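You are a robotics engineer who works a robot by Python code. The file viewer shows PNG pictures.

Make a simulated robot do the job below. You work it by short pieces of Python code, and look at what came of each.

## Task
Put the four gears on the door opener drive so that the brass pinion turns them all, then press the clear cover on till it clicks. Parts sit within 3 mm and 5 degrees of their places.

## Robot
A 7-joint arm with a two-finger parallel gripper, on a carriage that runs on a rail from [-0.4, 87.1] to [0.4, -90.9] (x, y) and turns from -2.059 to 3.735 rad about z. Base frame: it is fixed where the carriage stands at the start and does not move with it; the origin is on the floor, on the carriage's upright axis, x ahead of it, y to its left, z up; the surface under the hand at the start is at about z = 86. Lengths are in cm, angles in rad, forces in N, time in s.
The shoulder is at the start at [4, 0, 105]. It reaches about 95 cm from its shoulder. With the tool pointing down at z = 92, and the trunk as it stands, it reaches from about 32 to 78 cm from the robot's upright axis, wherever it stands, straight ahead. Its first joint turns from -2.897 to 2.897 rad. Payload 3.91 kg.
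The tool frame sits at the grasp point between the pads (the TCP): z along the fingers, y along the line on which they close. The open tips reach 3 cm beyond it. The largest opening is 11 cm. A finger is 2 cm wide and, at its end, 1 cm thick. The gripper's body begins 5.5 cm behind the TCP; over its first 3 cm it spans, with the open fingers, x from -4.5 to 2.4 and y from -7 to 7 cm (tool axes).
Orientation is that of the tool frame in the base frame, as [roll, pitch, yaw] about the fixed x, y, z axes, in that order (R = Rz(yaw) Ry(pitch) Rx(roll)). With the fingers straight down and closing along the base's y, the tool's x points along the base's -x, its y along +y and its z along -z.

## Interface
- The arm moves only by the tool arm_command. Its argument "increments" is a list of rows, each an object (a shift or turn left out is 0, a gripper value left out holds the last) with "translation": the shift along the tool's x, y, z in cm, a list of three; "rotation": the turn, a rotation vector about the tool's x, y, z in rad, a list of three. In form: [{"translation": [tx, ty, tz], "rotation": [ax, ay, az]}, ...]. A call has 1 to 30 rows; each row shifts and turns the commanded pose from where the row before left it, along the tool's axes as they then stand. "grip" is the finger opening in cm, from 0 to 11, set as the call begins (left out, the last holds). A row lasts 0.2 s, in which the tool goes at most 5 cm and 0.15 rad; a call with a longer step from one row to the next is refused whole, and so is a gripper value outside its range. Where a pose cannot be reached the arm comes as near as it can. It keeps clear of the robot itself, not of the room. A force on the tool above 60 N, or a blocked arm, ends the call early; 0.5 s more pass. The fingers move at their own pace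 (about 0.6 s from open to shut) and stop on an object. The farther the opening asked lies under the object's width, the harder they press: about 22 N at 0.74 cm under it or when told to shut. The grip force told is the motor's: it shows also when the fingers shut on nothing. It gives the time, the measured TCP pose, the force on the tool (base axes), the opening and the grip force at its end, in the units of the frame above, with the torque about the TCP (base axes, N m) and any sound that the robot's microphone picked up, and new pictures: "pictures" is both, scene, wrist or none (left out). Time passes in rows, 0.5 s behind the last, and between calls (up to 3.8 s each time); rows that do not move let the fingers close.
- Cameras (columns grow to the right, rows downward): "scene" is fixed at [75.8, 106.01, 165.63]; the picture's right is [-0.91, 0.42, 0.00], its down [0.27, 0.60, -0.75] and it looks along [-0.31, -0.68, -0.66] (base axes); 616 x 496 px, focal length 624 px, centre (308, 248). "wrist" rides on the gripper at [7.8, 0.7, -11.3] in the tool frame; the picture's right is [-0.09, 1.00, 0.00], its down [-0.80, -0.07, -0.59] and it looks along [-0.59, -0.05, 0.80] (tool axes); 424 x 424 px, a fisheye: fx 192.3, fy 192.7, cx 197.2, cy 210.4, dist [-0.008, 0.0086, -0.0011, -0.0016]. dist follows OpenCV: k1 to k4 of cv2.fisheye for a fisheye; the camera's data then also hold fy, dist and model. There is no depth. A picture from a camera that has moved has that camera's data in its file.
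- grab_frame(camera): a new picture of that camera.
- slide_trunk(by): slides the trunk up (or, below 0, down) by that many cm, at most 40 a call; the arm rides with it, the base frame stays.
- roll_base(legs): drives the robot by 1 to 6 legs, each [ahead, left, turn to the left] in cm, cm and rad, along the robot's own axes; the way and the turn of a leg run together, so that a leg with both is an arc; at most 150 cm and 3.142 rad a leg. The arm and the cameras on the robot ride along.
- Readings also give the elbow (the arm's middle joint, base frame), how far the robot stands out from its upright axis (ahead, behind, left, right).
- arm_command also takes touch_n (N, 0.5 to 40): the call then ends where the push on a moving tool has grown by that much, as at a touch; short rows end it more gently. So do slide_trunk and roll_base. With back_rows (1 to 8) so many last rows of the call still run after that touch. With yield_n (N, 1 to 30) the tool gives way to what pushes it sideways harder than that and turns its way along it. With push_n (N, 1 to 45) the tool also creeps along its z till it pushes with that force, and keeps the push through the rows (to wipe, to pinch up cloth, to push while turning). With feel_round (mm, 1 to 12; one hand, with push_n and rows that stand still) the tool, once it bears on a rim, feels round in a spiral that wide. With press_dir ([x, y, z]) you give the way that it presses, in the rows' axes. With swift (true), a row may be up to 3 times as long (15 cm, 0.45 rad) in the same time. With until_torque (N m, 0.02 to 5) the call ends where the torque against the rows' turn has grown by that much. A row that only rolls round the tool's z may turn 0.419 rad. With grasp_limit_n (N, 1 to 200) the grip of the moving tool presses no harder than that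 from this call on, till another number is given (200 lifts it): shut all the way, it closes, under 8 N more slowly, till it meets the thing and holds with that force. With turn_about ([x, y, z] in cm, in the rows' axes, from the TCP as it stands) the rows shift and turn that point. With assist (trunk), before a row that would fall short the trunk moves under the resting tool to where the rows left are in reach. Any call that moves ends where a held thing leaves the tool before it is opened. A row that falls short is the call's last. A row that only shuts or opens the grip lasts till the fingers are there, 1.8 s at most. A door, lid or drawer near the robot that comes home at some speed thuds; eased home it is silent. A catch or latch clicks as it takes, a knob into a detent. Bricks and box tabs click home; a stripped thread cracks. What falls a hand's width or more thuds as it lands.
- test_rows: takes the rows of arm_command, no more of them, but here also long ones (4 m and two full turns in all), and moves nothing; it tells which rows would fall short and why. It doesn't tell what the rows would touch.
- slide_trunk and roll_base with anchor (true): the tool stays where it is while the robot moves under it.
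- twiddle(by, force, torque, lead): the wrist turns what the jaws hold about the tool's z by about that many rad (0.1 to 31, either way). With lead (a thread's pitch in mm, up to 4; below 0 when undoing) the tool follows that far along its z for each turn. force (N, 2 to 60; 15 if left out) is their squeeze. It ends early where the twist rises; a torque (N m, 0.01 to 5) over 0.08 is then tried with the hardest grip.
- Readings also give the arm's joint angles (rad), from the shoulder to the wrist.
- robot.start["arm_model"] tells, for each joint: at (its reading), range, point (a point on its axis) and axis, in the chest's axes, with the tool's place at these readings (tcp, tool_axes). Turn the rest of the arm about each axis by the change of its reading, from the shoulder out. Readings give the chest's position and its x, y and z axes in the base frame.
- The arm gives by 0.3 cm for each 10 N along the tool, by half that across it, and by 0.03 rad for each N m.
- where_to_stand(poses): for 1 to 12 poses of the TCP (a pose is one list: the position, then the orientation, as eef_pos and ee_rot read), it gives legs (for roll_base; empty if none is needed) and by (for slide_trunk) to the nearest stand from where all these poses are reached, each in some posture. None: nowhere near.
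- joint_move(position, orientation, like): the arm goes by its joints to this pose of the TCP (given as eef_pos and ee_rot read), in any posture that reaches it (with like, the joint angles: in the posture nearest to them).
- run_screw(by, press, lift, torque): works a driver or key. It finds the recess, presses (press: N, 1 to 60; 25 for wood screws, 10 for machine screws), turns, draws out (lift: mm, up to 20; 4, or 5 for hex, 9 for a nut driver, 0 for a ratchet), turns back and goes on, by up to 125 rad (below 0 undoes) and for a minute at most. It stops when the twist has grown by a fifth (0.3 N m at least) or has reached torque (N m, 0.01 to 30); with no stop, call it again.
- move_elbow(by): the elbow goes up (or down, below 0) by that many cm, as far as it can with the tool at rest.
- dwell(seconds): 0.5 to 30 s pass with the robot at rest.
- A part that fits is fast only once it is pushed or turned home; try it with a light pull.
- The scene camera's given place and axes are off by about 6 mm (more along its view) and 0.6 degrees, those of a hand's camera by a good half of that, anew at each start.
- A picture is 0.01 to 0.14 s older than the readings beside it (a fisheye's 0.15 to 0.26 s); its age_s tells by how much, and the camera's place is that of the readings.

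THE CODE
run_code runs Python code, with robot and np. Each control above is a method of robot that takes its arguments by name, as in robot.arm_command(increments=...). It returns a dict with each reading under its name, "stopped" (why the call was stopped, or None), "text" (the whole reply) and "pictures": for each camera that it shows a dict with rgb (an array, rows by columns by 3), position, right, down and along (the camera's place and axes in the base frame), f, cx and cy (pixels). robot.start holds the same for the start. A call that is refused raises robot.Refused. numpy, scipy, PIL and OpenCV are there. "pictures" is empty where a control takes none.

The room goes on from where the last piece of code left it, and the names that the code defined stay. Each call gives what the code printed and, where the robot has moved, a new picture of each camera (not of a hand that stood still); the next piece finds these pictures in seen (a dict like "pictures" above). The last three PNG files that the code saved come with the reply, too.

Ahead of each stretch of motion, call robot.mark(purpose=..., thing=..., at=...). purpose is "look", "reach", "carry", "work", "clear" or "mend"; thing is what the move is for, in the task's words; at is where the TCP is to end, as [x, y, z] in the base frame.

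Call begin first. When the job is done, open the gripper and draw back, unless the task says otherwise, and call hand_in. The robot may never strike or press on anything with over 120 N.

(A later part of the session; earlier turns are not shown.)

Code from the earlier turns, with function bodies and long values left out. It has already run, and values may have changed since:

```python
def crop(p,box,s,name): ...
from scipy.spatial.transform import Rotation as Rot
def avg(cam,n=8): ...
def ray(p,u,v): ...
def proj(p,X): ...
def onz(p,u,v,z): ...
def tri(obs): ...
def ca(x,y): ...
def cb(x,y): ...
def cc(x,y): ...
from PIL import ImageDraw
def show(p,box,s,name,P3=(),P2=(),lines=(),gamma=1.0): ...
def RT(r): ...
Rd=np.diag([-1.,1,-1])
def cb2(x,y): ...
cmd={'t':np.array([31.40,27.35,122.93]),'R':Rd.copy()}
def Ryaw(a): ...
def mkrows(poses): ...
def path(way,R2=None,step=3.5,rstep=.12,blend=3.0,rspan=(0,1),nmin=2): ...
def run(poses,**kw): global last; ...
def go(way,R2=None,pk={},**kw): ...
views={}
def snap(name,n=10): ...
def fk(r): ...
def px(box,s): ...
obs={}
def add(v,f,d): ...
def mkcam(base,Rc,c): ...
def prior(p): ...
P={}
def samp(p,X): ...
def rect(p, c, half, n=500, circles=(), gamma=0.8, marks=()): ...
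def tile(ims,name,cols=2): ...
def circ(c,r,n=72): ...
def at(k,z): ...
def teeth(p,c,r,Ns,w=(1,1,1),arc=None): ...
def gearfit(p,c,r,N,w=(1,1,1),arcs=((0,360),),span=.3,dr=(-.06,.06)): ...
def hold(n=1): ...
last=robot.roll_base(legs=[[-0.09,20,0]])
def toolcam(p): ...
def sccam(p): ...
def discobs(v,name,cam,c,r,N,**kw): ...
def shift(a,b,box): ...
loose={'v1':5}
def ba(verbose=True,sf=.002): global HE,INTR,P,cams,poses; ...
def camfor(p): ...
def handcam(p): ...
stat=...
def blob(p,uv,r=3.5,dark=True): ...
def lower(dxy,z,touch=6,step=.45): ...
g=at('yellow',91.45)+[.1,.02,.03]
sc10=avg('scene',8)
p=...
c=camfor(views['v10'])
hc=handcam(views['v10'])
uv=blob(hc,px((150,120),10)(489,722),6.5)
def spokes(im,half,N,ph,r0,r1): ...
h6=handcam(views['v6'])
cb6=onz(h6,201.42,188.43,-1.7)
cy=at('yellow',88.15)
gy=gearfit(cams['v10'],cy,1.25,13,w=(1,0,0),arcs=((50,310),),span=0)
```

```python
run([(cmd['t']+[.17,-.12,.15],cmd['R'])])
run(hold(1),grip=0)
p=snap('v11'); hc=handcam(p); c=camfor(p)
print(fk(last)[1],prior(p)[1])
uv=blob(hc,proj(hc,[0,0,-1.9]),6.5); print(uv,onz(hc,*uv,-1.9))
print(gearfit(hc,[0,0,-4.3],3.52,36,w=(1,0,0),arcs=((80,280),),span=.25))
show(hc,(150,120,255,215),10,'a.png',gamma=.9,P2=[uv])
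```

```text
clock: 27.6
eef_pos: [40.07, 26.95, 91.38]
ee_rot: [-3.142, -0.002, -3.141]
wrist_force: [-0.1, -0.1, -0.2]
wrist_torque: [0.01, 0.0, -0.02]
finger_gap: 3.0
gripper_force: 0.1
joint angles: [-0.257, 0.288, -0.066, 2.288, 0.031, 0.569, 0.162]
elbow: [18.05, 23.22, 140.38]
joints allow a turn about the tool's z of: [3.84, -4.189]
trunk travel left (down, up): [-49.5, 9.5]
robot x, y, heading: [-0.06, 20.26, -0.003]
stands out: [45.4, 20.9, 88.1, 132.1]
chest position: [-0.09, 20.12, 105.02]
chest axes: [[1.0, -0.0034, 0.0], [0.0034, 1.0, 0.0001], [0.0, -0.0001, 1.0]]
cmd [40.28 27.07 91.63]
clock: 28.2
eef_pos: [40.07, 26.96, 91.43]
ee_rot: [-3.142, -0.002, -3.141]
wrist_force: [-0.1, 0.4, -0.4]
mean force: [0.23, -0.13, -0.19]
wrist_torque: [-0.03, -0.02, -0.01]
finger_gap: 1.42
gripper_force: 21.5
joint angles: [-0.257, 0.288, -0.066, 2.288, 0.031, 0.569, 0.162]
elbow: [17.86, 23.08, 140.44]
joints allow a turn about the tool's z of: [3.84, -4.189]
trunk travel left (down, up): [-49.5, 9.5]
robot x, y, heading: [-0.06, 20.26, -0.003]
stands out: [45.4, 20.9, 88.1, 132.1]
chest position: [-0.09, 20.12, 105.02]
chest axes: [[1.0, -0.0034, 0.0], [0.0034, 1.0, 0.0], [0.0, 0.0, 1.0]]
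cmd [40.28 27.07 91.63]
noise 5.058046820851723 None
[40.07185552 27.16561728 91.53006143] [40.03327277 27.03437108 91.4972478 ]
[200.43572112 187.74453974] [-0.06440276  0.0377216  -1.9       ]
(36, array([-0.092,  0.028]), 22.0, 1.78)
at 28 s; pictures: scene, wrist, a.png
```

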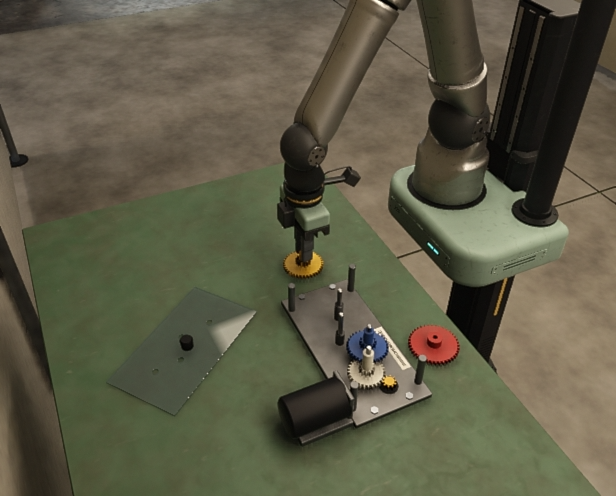

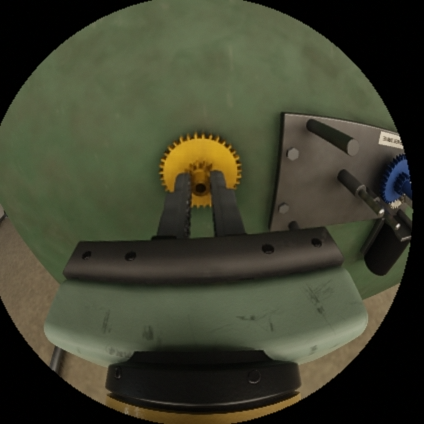

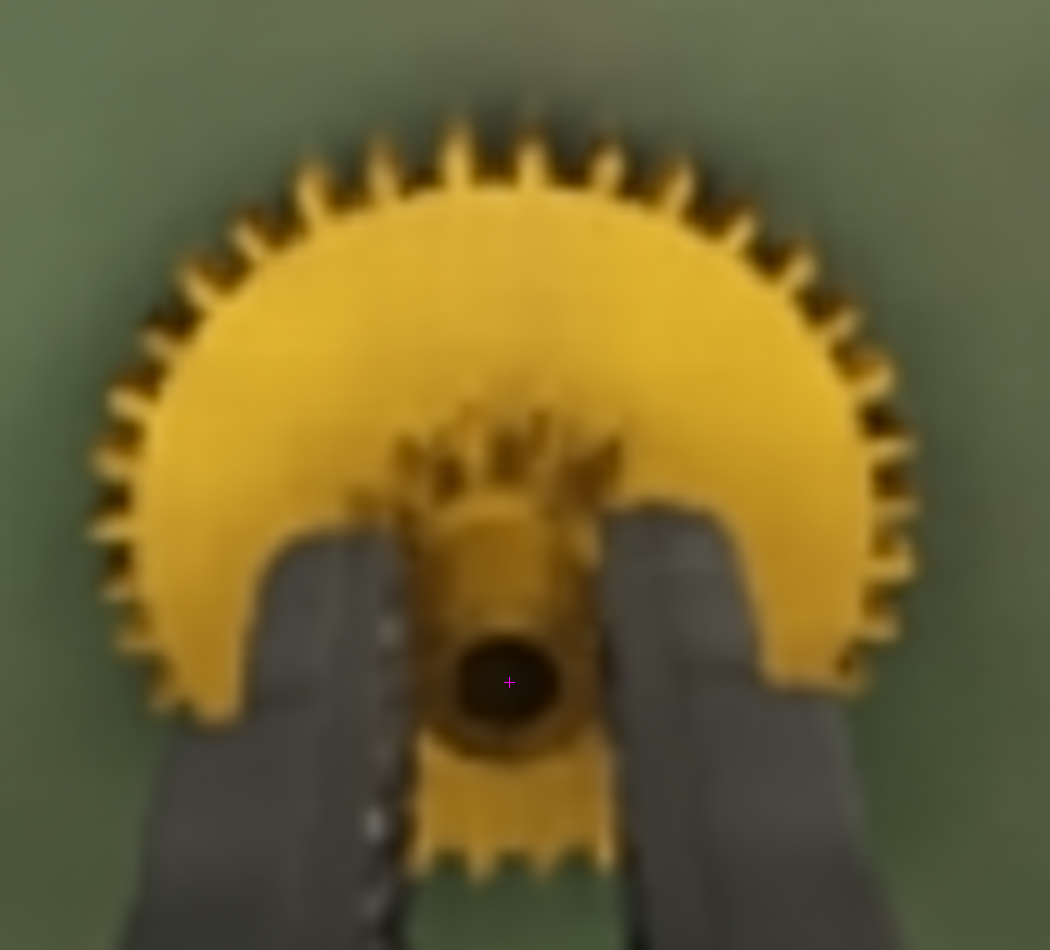

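```python
tg=at('s3',99.9)+[.17,.0,.12]
robot.mark(purpose='carry',thing='yellow gear',at=[float(x) for x in at('s3',94.8)])
ps=path([np.r_[cmd['t'][:2],101.8],np.r_[tg[:2],102.2],tg],Ryaw(np.radians(-1.6)),step=3.5,blend=4)
run(ps)
p=snap('v12'); sc12=avg('scene',6); c=camfor(p)
print(fk(last)[1],prior(p)[1],P['s3'])
hc=handcam(p); uv=blob(hc,proj(hc,[0,0,-1.9]),6.5); print(uv,onz(hc,*uv,-1.9))
print(gearfit(hc,[0,0,-4.3],3.52,36,w=(1,0,-1),arcs=((80,280),),span=.2))
print(gearfit(sccam(sc12),at('s3',95.55),3.52,36,w=(1,0,0),arcs=((-80,170),),span=.2))
print(gearfit(cams['sc'],at('yellow',87.1),3.52,36,w=(1,0,0),arcs=((-80,170),),span=.2),P['yellow'])
show(c,(60,60,330,250),5,'a.png',gamma=.8,P3=[P[k] for k in stat])
show(sccam(sc12),(310,275,400,370),10,'b.png',gamma=.7,lines=[circ(at('s3',95.55),3.8),[at('s3',89.7),at('s3',101)]])
```

```text
clock: 30.9
eef_pos: [42.52, 47.25, 100.26]
ee_rot: [3.14, 0.003, 3.115]
wrist_force: [-0.8, 0.2, -0.8]
wrist_torque: [0.0, 0.02, -0.02]
finger_gap: 1.42
gripper_force: 22.1
joint angles: [-0.546, 0.346, 0.084, 1.878, -0.037, 0.918, 0.674]
elbow: [17.86, 28.59, 139.32]
joints allow a turn about the tool's z of: [3.316, -4.538]
trunk travel left (down, up): [-49.5, 9.5]
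robot x, y, heading: [-0.06, 20.26, -0.003]
stands out: [48.5, 20.9, 88.1, 132.1]
chest position: [-0.1, 20.12, 105.02]
chest axes: [[1.0, -0.0033, 0.0001], [0.0033, 1.0, 0.0001], [-0.0001, -0.0001, 1.0]]
cmd [ 42.74  47.26 100.02]
noise 2.105763573299627 None
noise 1.1007803900288775 None
[ 42.64499139  47.30063049 100.16016657] [ 42.55616558  47.2632689  100.25075541] [42.56964973 47.25845541 93.89437435]
[200.41788393 187.66796658] [-0.0714174   0.03687829 -1.9       ]
(36, array([-0.194,  0.046]), 13.7, 2.0)
(36, array([42.48 , 47.308]), 11.7, -0.13)
(36, array([40.012, 27.292]), 7.1, 1.2) [40.0036566  27.19270679 89.49428967]
at 31 s; pictures: scene, wrist, a.png, b.png
```

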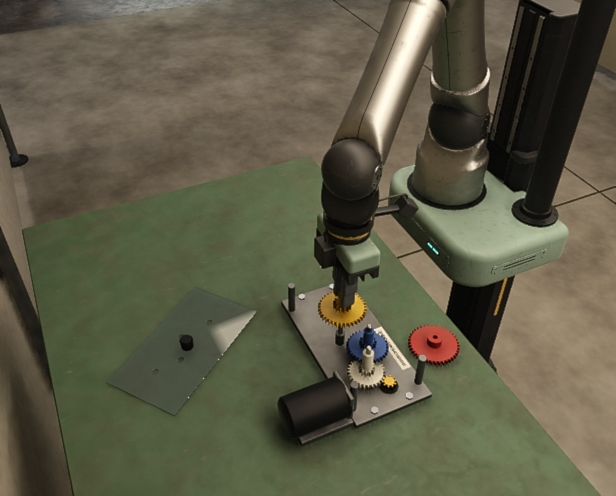

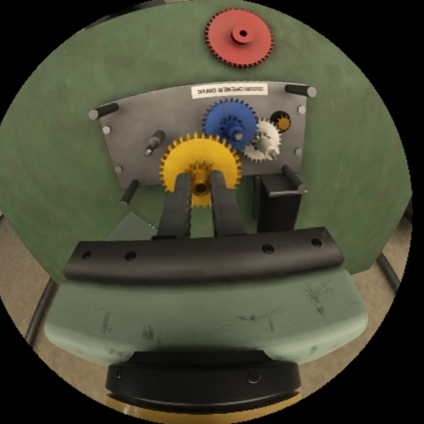

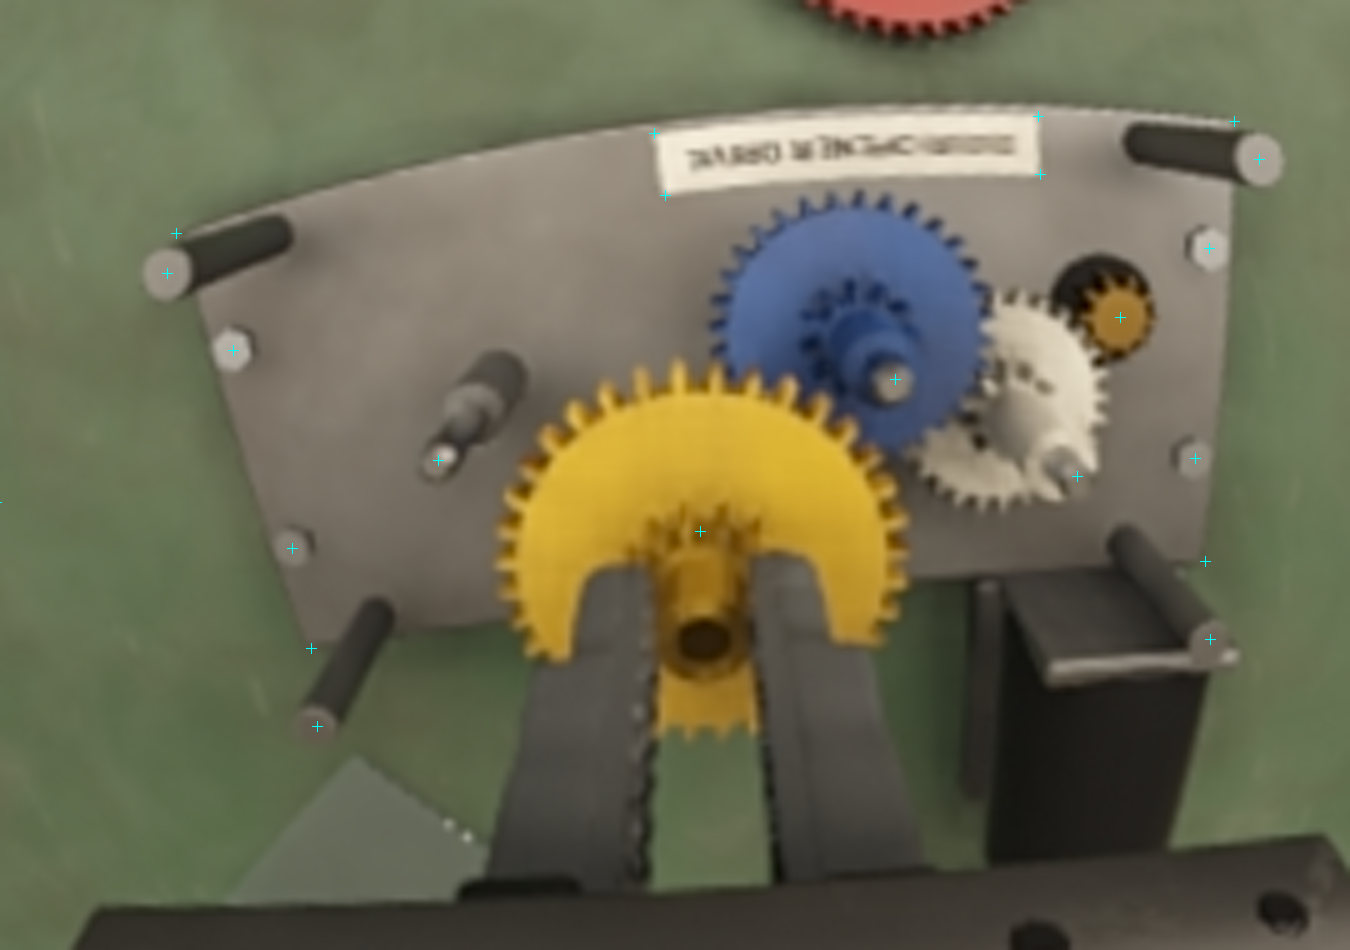

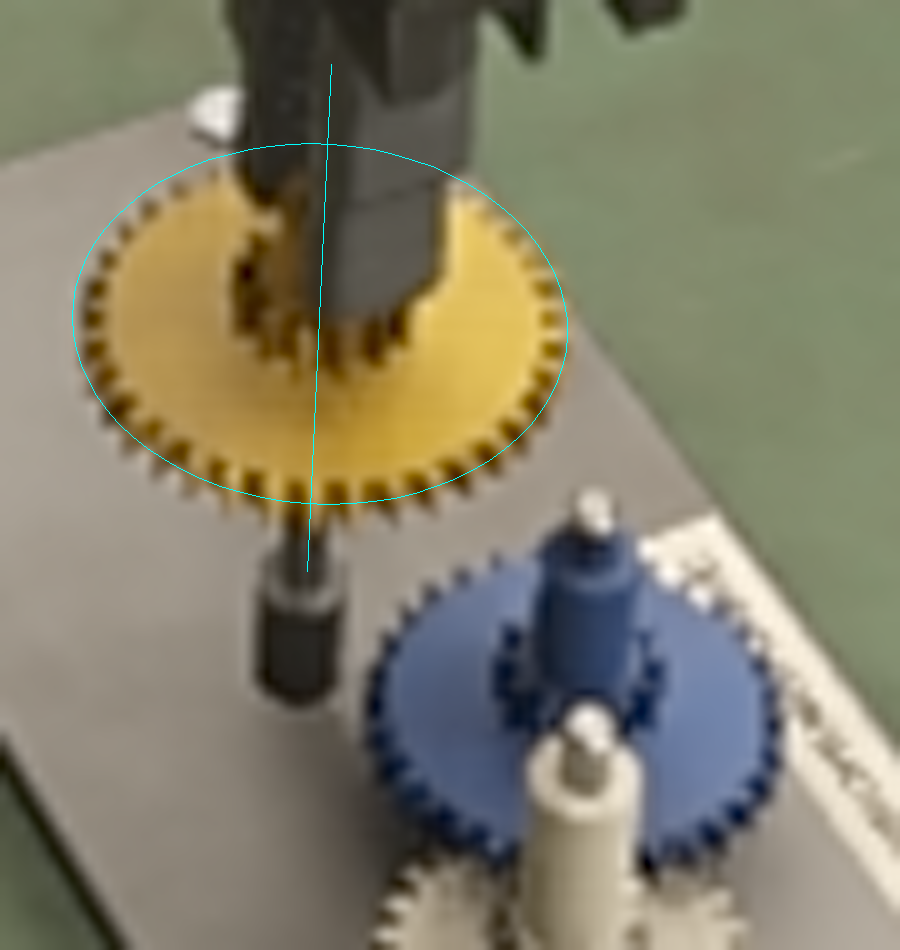

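```python
r=lower((.08,-.04),94.4)
print(fk(r)[1])
p=snap('v13'); sc13=avg('scene',6); c=camfor(p)
hc=handcam(p); print(gearfit(hc,[0,0,-4.3],3.52,36,w=(1,0,-1),arcs=((80,280),),span=.2))
show(c,(100,80,330,240),6,'a.png',gamma=.7,P3=[P[k] for k in stat])
show(sccam(sc13),(310,290,410,400),9,'b.png',gamma=.7)
```

```text
clock: 34.2
eef_pos: [42.6, 47.18, 94.92]
ee_rot: [3.14, 0.003, 3.115]
wrist_force: [1.5, -0.1, 0.3]
wrist_torque: [-0.02, -0.03, -0.01]
finger_gap: 1.42
gripper_force: 21.9
joint angles: [-0.55, 0.424, 0.079, 1.929, -0.049, 0.789, 0.681]
elbow: [20.27, 30.01, 138.21]
joints allow a turn about the tool's z of: [3.316, -4.538]
trunk travel left (down, up): [-49.5, 9.5]
robot x, y, heading: [-0.06, 20.26, -0.003]
stands out: [48.6, 20.9, 88.1, 132.1]
chest position: [-0.09, 20.12, 105.01]
chest axes: [[1.0, -0.0034, 0.0], [0.0034, 1.0, 0.0], [0.0, 0.0, 1.0]]
stopped in row 13: the force on the tool changed by as much as was asked; the commanded pose now lies on the row's line, as far along as the tool got
cmd [42.82 47.22 94.4 ]
[42.66308167 47.22070733 94.94353158]
noise 4.774605778317859 None
noise 1.1007714174371628 None
(36, array([-0.141,  0.037]), 11.0, 2.27)
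at 34 s; pictures: scene, wrist, a.png, b.png
```

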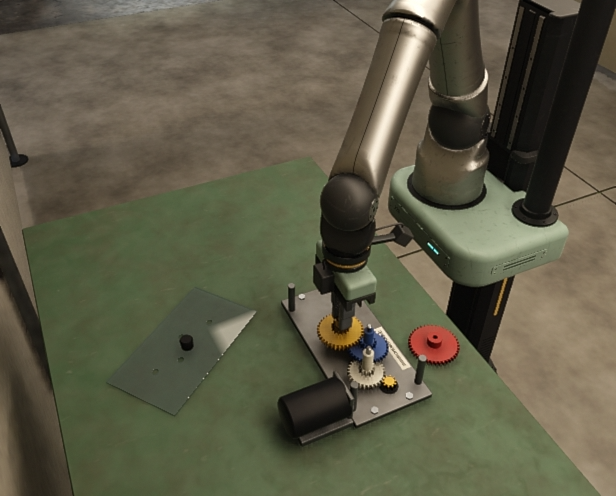

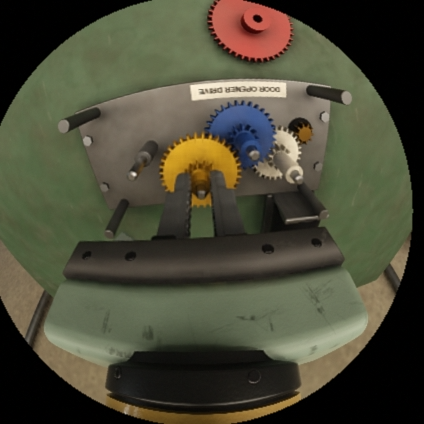

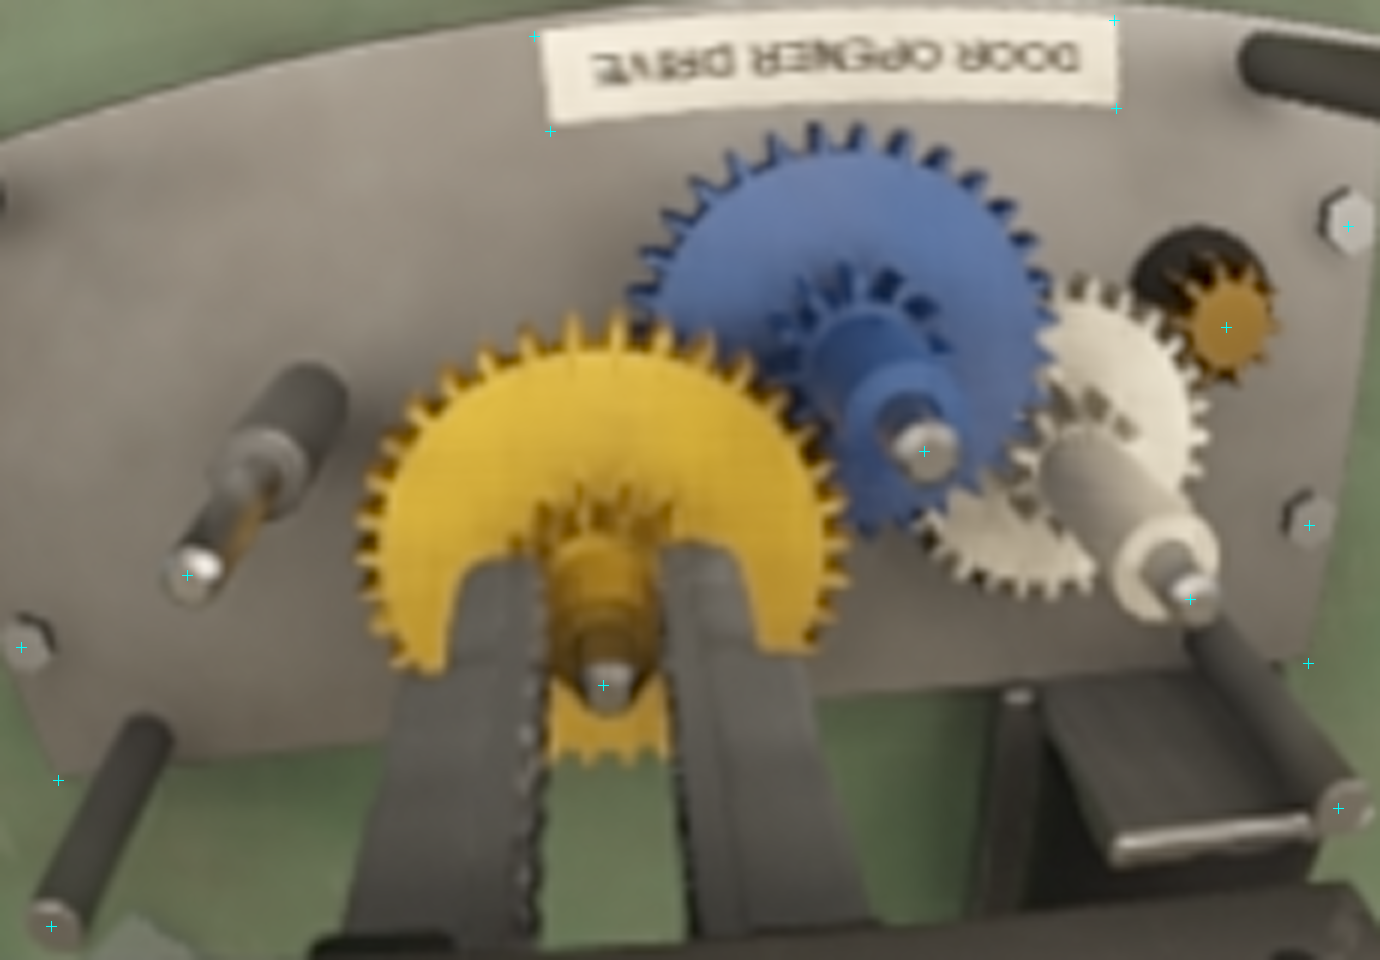

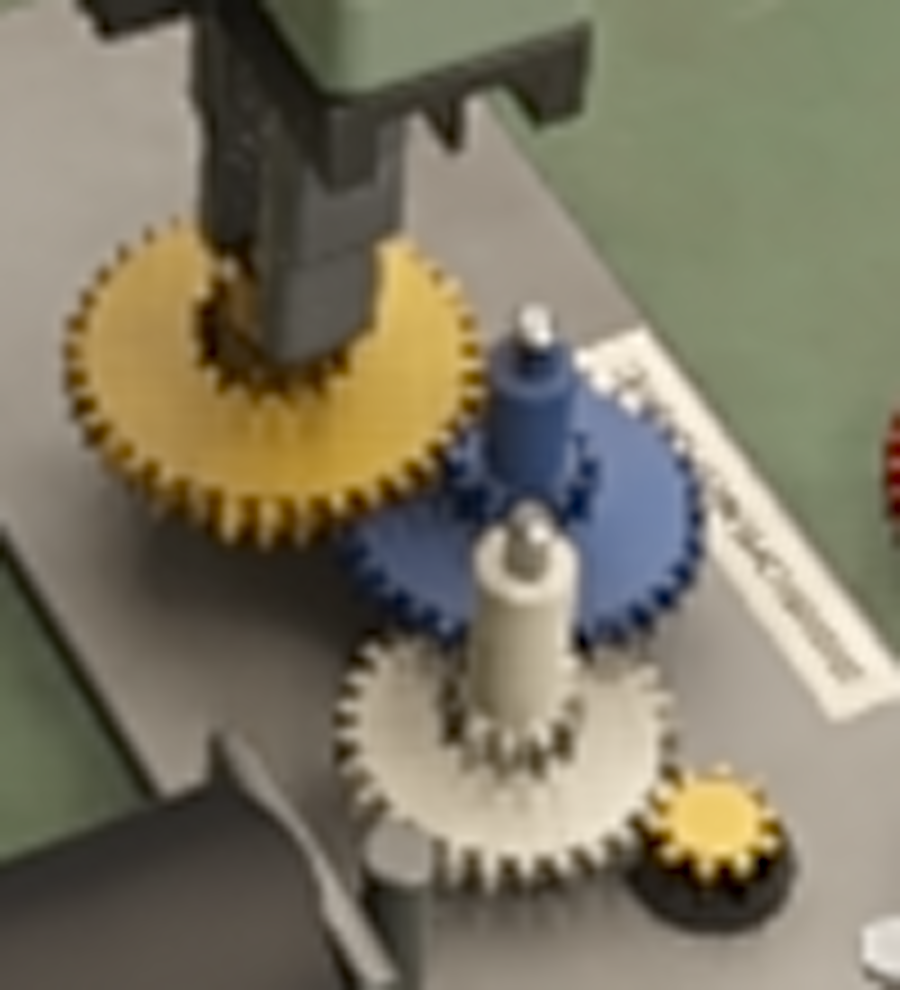

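```python
add('v13',px((100,80),6),{'L1':(540,32),'L2':(553,125),'L3':(1118,106),'L4':(1118,15),'bC':(1351,221),'bD':(1311,523),'bB':(24,645),'pin':(1229,325),'s2':(925,450),'s1':(1195,599),'s3':(606,684),'s4':(192,573),'pB':(52,925),'pD':(1341,806)})
add('v12',px((60,60),5),{'L1':(655,133),'L2':(665,196),'L3':(1040,174),'L4':(1039,116),'pC':(1259,159),'pA':(167,273),'bA':(232,351),'bB':(291,548),'bC':(1210,248),'bD':(1194,459),'pin':(1120,318),'pB':(316,725),'pD':(1208,640),'s4':(438,460),'k2':(358,755)})
for v in('v12','v13'):
    c=camfor(views[v]); obs[(v,'red')]=blob(c,proj(c,P['red']),5.5)
c=camfor(views['v13'])
for k,r in(('pA',9),('pC',9),('bA',7)): obs[('v13',k)]=blob(c,proj(c,P[k]),r,dark=False); print(k,obs[('v13',k)]-proj(c,P[k]))
ba(False)
for k in('s1','s2','s3','s4','red'): print(k,P[k].round(2))
robot.mark(purpose='clear',thing='yellow gear',at=[42.6,47.25,100])
run(hold(1),grip=4.4)
g=at('red',90.45)+[.15,.03,.1]
robot.mark(purpose='reach',thing='red gear',at=[float(x) for x in at('red',90.45)])
go([np.r_[cmd['t'][:2],100.5],np.r_[g[:2],99.5],g],Rd,pk=dict(step=3.0,blend=3))
p=snap('v14'); sc14=avg('scene',8); hc=handcam(p)
print(fk(last)[1],prior(p)[1])
uv=blob(hc,proj(hc,[0,0,-1.95]),6.5); print(uv,onz(hc,*uv,-1.95))
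print(gearfit(hc,[0,0,-3.35],3.92,40,w=(1,0,0),arcs=((80,280),),span=.3))
print('yellow now',gearfit(sccam(sc14),at('s3',90.4),3.52,36,w=(1,0,0),arcs=((-80,100),),span=.15))
show(hc,(140,120,265,235),8,'a.png',gamma=.8,P2=[uv])
show(sccam(sc14),(310,290,410,400),9,'b.png',gamma=.7,lines=[circ(at(k,92.8),.8) for k in('s1','s2','s3')])
```

```text
pA [ 0.44304036 -1.20837252]
pC [ 1.21971755 -1.03909251]
bA [ 0.07300873 -0.59724362]
cost 88.09117961404239 542 he [-0.2045 -0.1981  0.22    0.0054 -0.0052 -0.0001] [0.084 0.037 0.158 0.002 0.002 0.002] sc [-0.853 -0.654 -0.199 -0.003 -0.    -0.003] fing [ 0.18 -0.04] intr [ 0.0002  0.      0.0932 -0.2303  0.0004  0.0001]
v0 [ 31.43  27.41 123.01] -cmd [0.03 0.06 0.08] [ 0.024  0.027  0.012  0.001  0.    -0.   ]
v1 [30.28 27.39 97.29] -cmd [ 0.03 -0.01  0.29] [ 0.164 -0.007  0.417  0.003 -0.001  0.001]
v2 [30.27 27.43 91.4 ] -cmd [-0.15  0.02 -0.1 ] [-0.001 -0.02  -0.026 -0.001  0.     0.   ]
v3 [ 35.36  47.28 101.51] -cmd [-0.15  0.06 -0.13] [-0.02   0.072  0.005  0.001  0.001  0.001]
v4 [41.84 54.73 99.8 ] -cmd [-0.22 -0.1  -0.14] [-0.026 -0.004  0.042 -0.    -0.003 -0.008]
v5 [41.99 54.96 92.77] -cmd [-0.14 -0.01 -0.01] [-0.099 -0.024  0.001  0.    -0.     0.   ]
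v7 [35.3  72.13 91.79] -cmd [-0.11 -0.17  0.02] [ 0.032  0.035 -0.027 -0.001  0.     0.   ]
v8 [ 39.83  51.14 100.58] -cmd [-0.08 -0.09  0.3 ] [-0.053 -0.067  0.323 -0.    -0.    -0.001]
v9 [39.85 51.2  94.17] -cmd [-0.07 -0.05 -0.  ] [ 0.021 -0.065  0.003 -0.001 -0.    -0.001]
v10 [39.79 27.33 91.26] -cmd [-0.32  0.14 -0.22] [ 0.02  -0.038  0.019  0.001 -0.001 -0.008]
v12 [ 42.55  47.29 100.25] -cmd [-0.19  0.03  0.23] [-0.005  0.029  0.    -0.    -0.     0.001]
v13 [42.67 47.21 94.92] -cmd [-0.15 -0.01 -0.01] [ 0.052 -0.044 -0.01  -0.    -0.    -0.   ]
s1 [41.98 54.96 93.89]
s2 [39.82 51.21 93.89]
s3 [42.57 47.26 93.89]
s4 [40.38 42.42 93.89]
red [28.7  53.64 88.5 ]
clock: 34.7
eef_pos: [42.6, 47.18, 94.92]
ee_rot: [3.14, 0.003, 3.115]
wrist_force: [1.0, -0.4, 0.3]
mean force: [0.3, 0.18, -0.16]
wrist_torque: [-0.02, -0.01, -0.02]
finger_gap: 4.36
gripper_force: 0.1
joint angles: [-0.55, 0.424, 0.079, 1.929, -0.049, 0.789, 0.681]
elbow: [20.09, 30.22, 138.14]
joints allow a turn about the tool's z of: [3.316, -4.538]
trunk travel left (down, up): [-49.5, 9.5]
robot x, y, heading: [-0.06, 20.26, -0.003]
stands out: [48.6, 20.9, 88.1, 132.1]
chest position: [-0.09, 20.12, 105.02]
chest axes: [[1.0, -0.0033, 0.0], [0.0033, 1.0, 0.0], [0.0, 0.0, 1.0]]
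cmd [42.82 47.22 94.93]
clock: 37.3
eef_pos: [28.66, 53.73, 90.57]
ee_rot: [3.14, -0.003, 3.137]
wrist_force: [0.1, -0.2, -0.3]
wrist_torque: [-0.01, -0.04, 0.02]
finger_gap: 4.36
gripper_force: 0.2
joint angles: [-0.803, 0.403, 0.161, 2.14, -0.106, 0.606, 1.04]
elbow: [16.35, 33.89, 138.67]
joints allow a turn about the tool's z of: [2.793, -4.887]
trunk travel left (down, up): [-49.5, 9.5]
robot x, y, heading: [-0.06, 20.26, -0.003]
stands out: [34.2, 20.9, 88.1, 132.1]
chest position: [-0.08, 20.13, 105.02]
chest axes: [[1.0, -0.0033, -0.0001], [0.0033, 1.0, -0.0001], [0.0001, 0.0001, 1.0]]
cmd [28.85 53.67 90.55]
noise 3.716281633492151 None
noise 1.0991604309400433 None
[28.54193632 53.84241151 90.55590573] [28.55537393 53.83389747 90.5305994 ]
[197.06079314 185.65379463] [-0.24625129 -0.21074379 -1.95      ]
(40, array([-0.159, -0.193]), 9.3, -1.8)
yellow now (36, array([42.577, 47.24 ]), 14.1, -0.09)
at 37 s; pictures: scene, wrist, a.png, b.png
```

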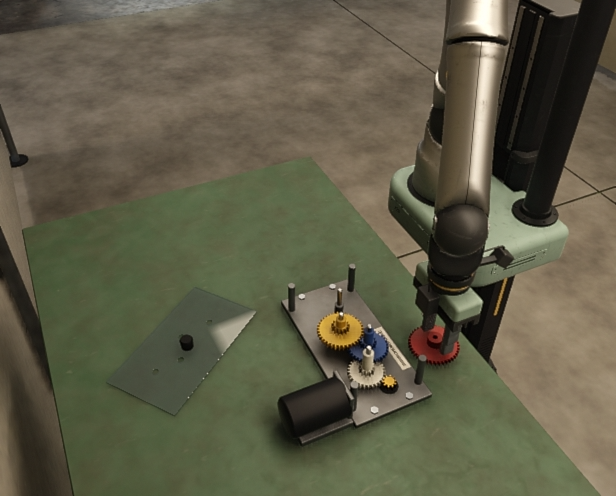

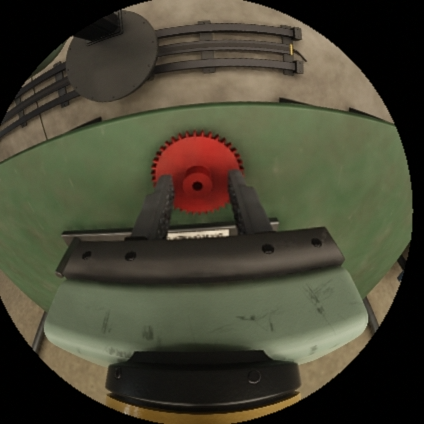

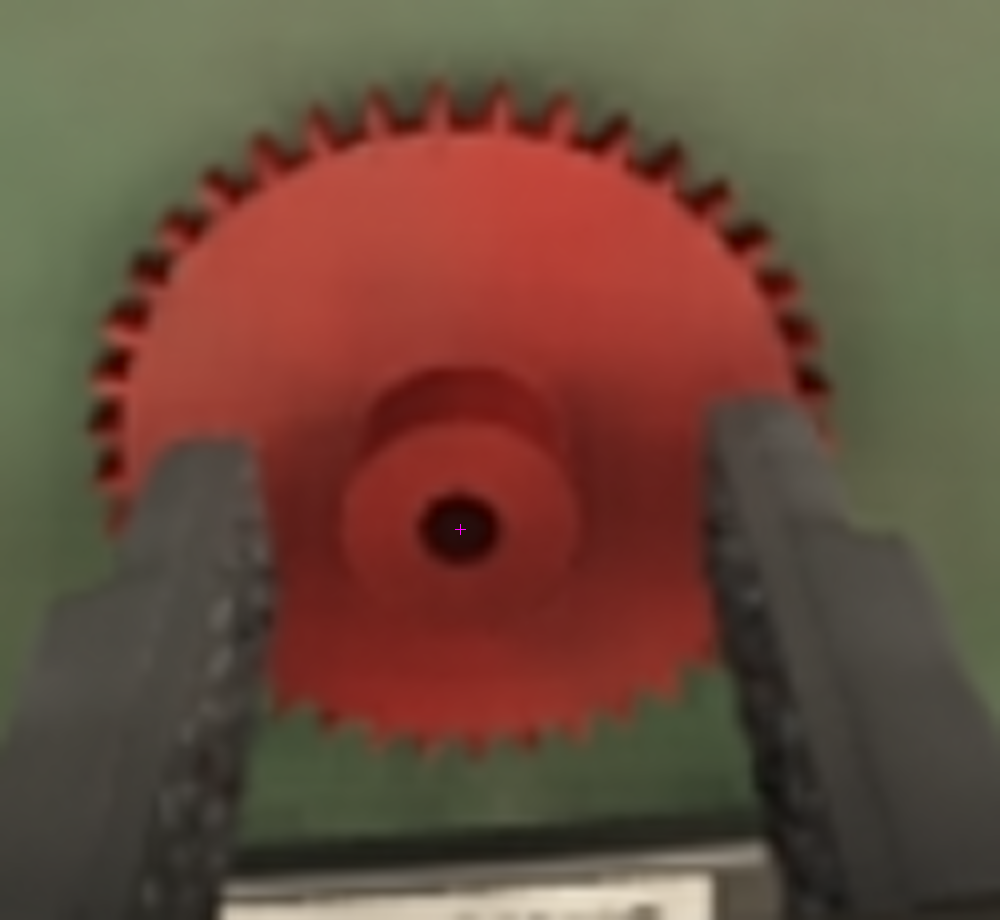

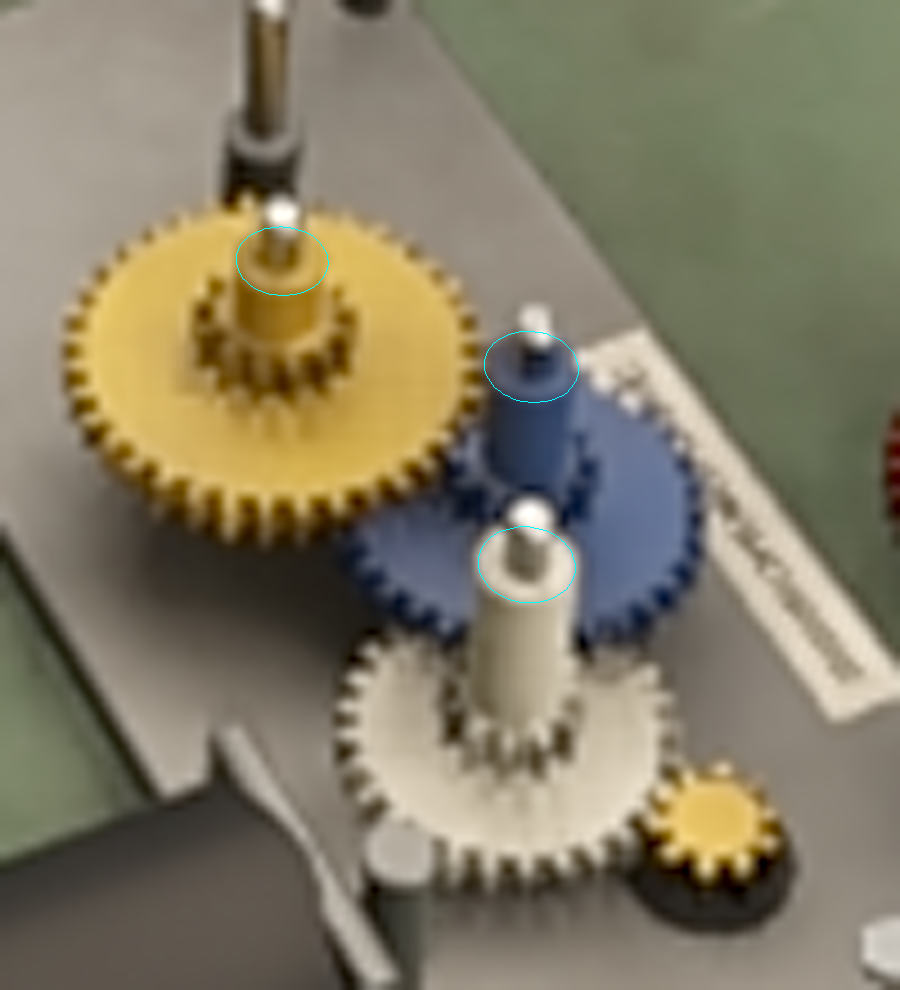

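```python
run([(cmd['t']+[0,-.15,-.05],cmd['R'])],grip=0)
p=snap('v15'); hc=handcam(p)
print(fk(last)[1],prior(p)[1])
uv=blob(hc,proj(hc,[0,0,-2.0]),6.5); print(uv,onz(hc,*uv,-2.0))
print(gearfit(hc,[0,0,-3.4],3.92,40,w=(1,0,0),arcs=((80,280),),span=.3))
for w in((1,0,0),(1,1,1)): print(gearfit(sccam(sc14),at('s3',91.45),1.2,13,w=w,arcs=((-50,170),),span=0))
h11=handcam(views['v11'])
tile([spokes(rect(sccam(sc14),at('s3',91.45),2,600,circles=[.8]),2,13,-7,1.1,1.5),spokes(rect(cams['v13'],at('s3',91.5),2,600,circles=[.8]),2,13,-7,1.1,1.5),
spokes(rect(h11,[-.07,.035,-3.25],2,600,circles=[.8]),2,13,-5.2,1.1,1.5),spokes(rect(cams['v10'],at('yellow',88.15)-[.06,0,0],2,600,circles=[.8]),2,13,-5.5,1.1,1.5)],'a.png')
```

```text
clock: 38.2
eef_pos: [28.76, 53.62, 90.59]
ee_rot: [3.14, -0.001, 3.139]
wrist_force: [0.5, 0.0, 1.5]
wrist_torque: [-0.12, -0.01, 0.01]
finger_gap: 2.28
gripper_force: 21.9
joint angles: [-0.799, 0.403, 0.159, 2.143, -0.106, 0.602, 1.035]
elbow: [16.46, 33.71, 138.77]
joints allow a turn about the tool's z of: [2.793, -4.887]
trunk travel left (down, up): [-49.5, 9.5]
robot x, y, heading: [-0.06, 20.26, -0.003]
stands out: [34.3, 20.9, 88.1, 132.1]
chest position: [-0.09, 20.12, 105.02]
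chest axes: [[1.0, -0.0034, 0.0], [0.0034, 1.0, 0.0001], [0.0, -0.0001, 1.0]]
cmd [28.85 53.52 90.5 ]
noise 2.245866165741817 None
[28.69540577 53.63650875 90.49062325] [28.68558606 53.62971435 90.50413542]
[200.35691822 188.37110352] [ 0.04942033  0.02389246 -2.        ]
(40, array([0.026, 0.021]), 14.3, -1.45)
(13, array([42.573, 47.256]), 5.1, -7.54)
(13, array([42.573, 47.256]), 13.4, -7.57)
at 38 s; pictures: scene, wrist, a.png
```

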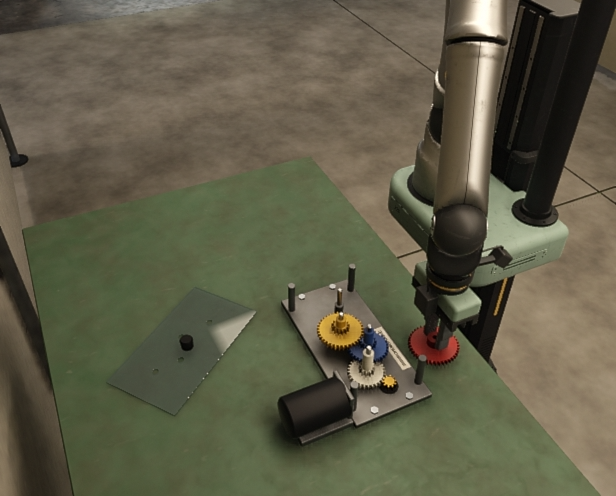

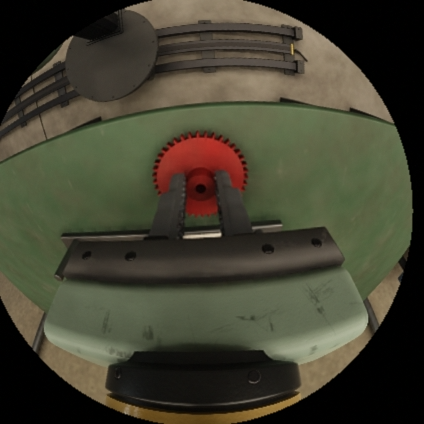

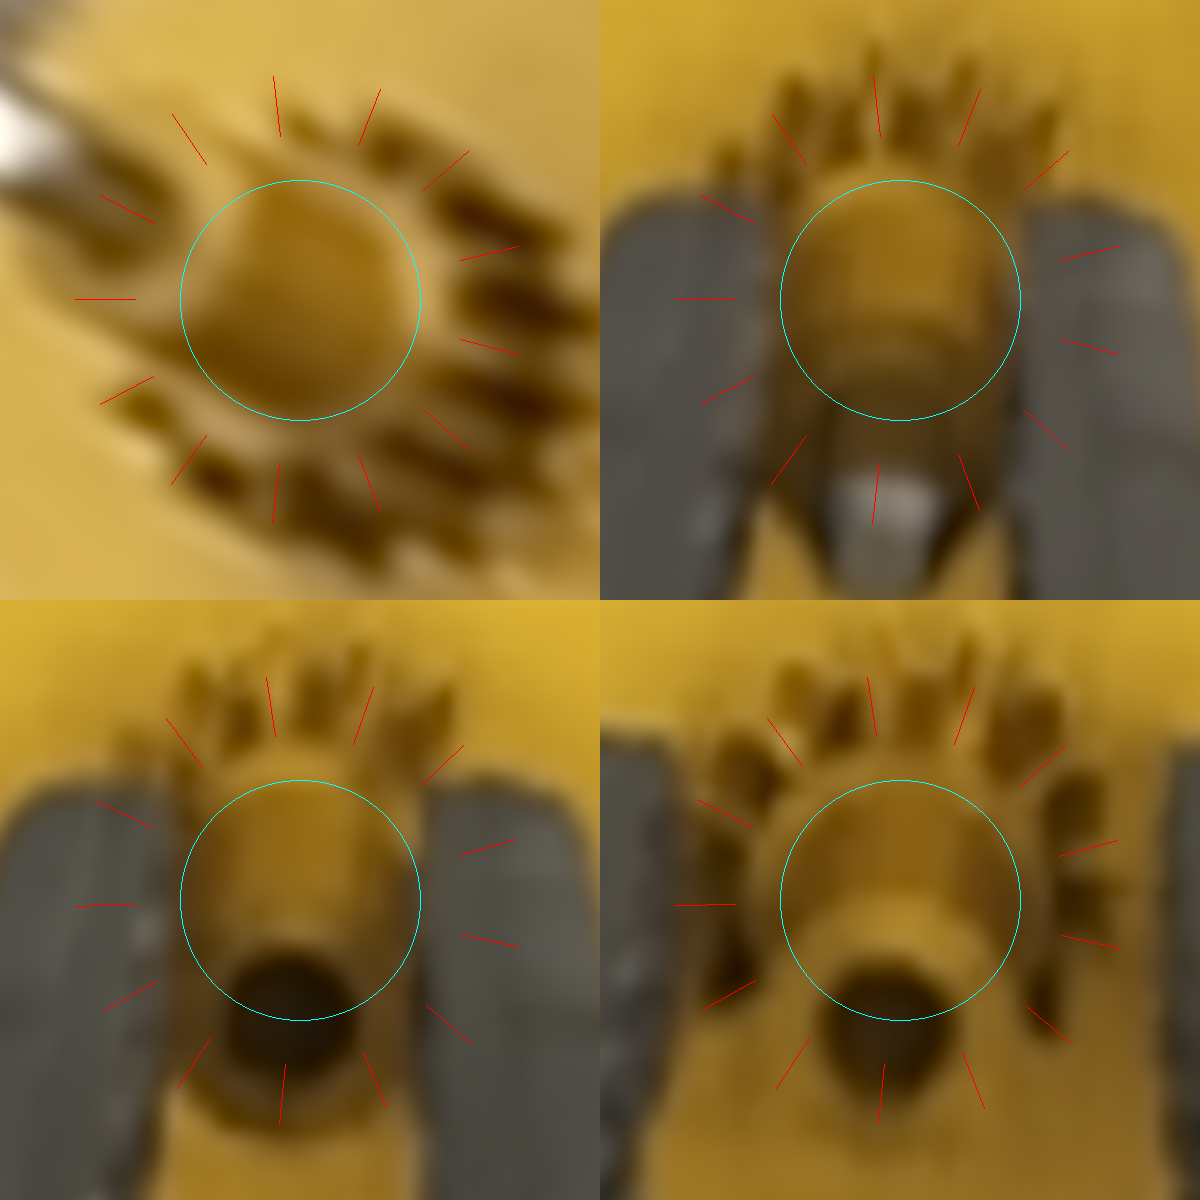

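```python
tg=at('s4',99.0)+[.14,-.04,.08]
robot.mark(purpose='carry',thing='red gear',at=[float(x) for x in at('s4',94.8)])
run(path([np.r_[cmd['t'][:2],101.0],np.r_[tg[:2],101.3],tg],Ryaw(np.radians(1.15)),step=3.2,blend=4))
p=snap('v16'); sc16=avg('scene',6); c=camfor(p)
print(fk(last)[1],prior(p)[1],P['s4'])
hc=handcam(p); uv=blob(hc,proj(hc,[0,0,-2.0]),6.5); print(uv,onz(hc,*uv,-2.0))
print(gearfit(hc,[0,0,-3.4],3.92,40,w=(1,-1,0),arcs=((80,280),),span=.2))
print(gearfit(sccam(sc16),at('s4',95.6),3.92,40,w=(1,0,0),arcs=((-80,170),),span=.2))
print(gearfit(cams['sc'],at('red',87.1),3.92,40,w=(1,0,0),arcs=((-80,170),),span=.2),P['red'])
show(c,(60,60,350,250),5,'a.png',gamma=.8,P3=[P[k] for k in stat])
show(sccam(sc16),(300,250,390,350),10,'b.png',gamma=.7,lines=[circ(at('s4',95.6),4.2),[at('s4',90.7),at('s4',101)]])
```

```text
clock: 40.7
eef_pos: [40.42, 42.42, 99.1]
ee_rot: [-3.14, 0.004, -3.126]
wrist_force: [0.4, -0.2, -1.6]
wrist_torque: [-0.01, 0.01, -0.03]
finger_gap: 2.28
gripper_force: 21.8
joint angles: [-0.496, 0.257, 0.066, 2.046, -0.028, 0.836, 0.56]
elbow: [15.39, 26.63, 140.83]
joints allow a turn about the tool's z of: [2.618, -4.538]
trunk travel left (down, up): [-49.5, 9.5]
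robot x, y, heading: [-0.06, 20.27, -0.003]
stands out: [46.1, 20.9, 88.1, 132.1]
chest position: [-0.09, 20.14, 105.02]
chest axes: [[1.0, -0.0033, -0.0001], [0.0033, 1.0, -0.0001], [0.0001, 0.0001, 1.0]]
cmd [40.52 42.38 99.08]
noise 1.2223557330783272 None
noise 1.1003319586976839 None
[40.31602687 42.39354609 99.0672189 ] [40.39709484 42.50489181 99.1194252 ] [40.37739671 42.42425175 93.88555619]
[200.3008683 188.4058082] [ 0.05221458  0.0192373  -2.        ]
(40, array([-0.068,  0.02 ]), 8.4, -1.52)
(40, array([40.225, 42.401]), 5.0, -1.26)
(40, array([28.748, 53.705]), 8.1, -2.22) [28.70077452 53.63984851 88.49574575]
at 41 s; pictures: scene, wrist, a.png, b.png
```

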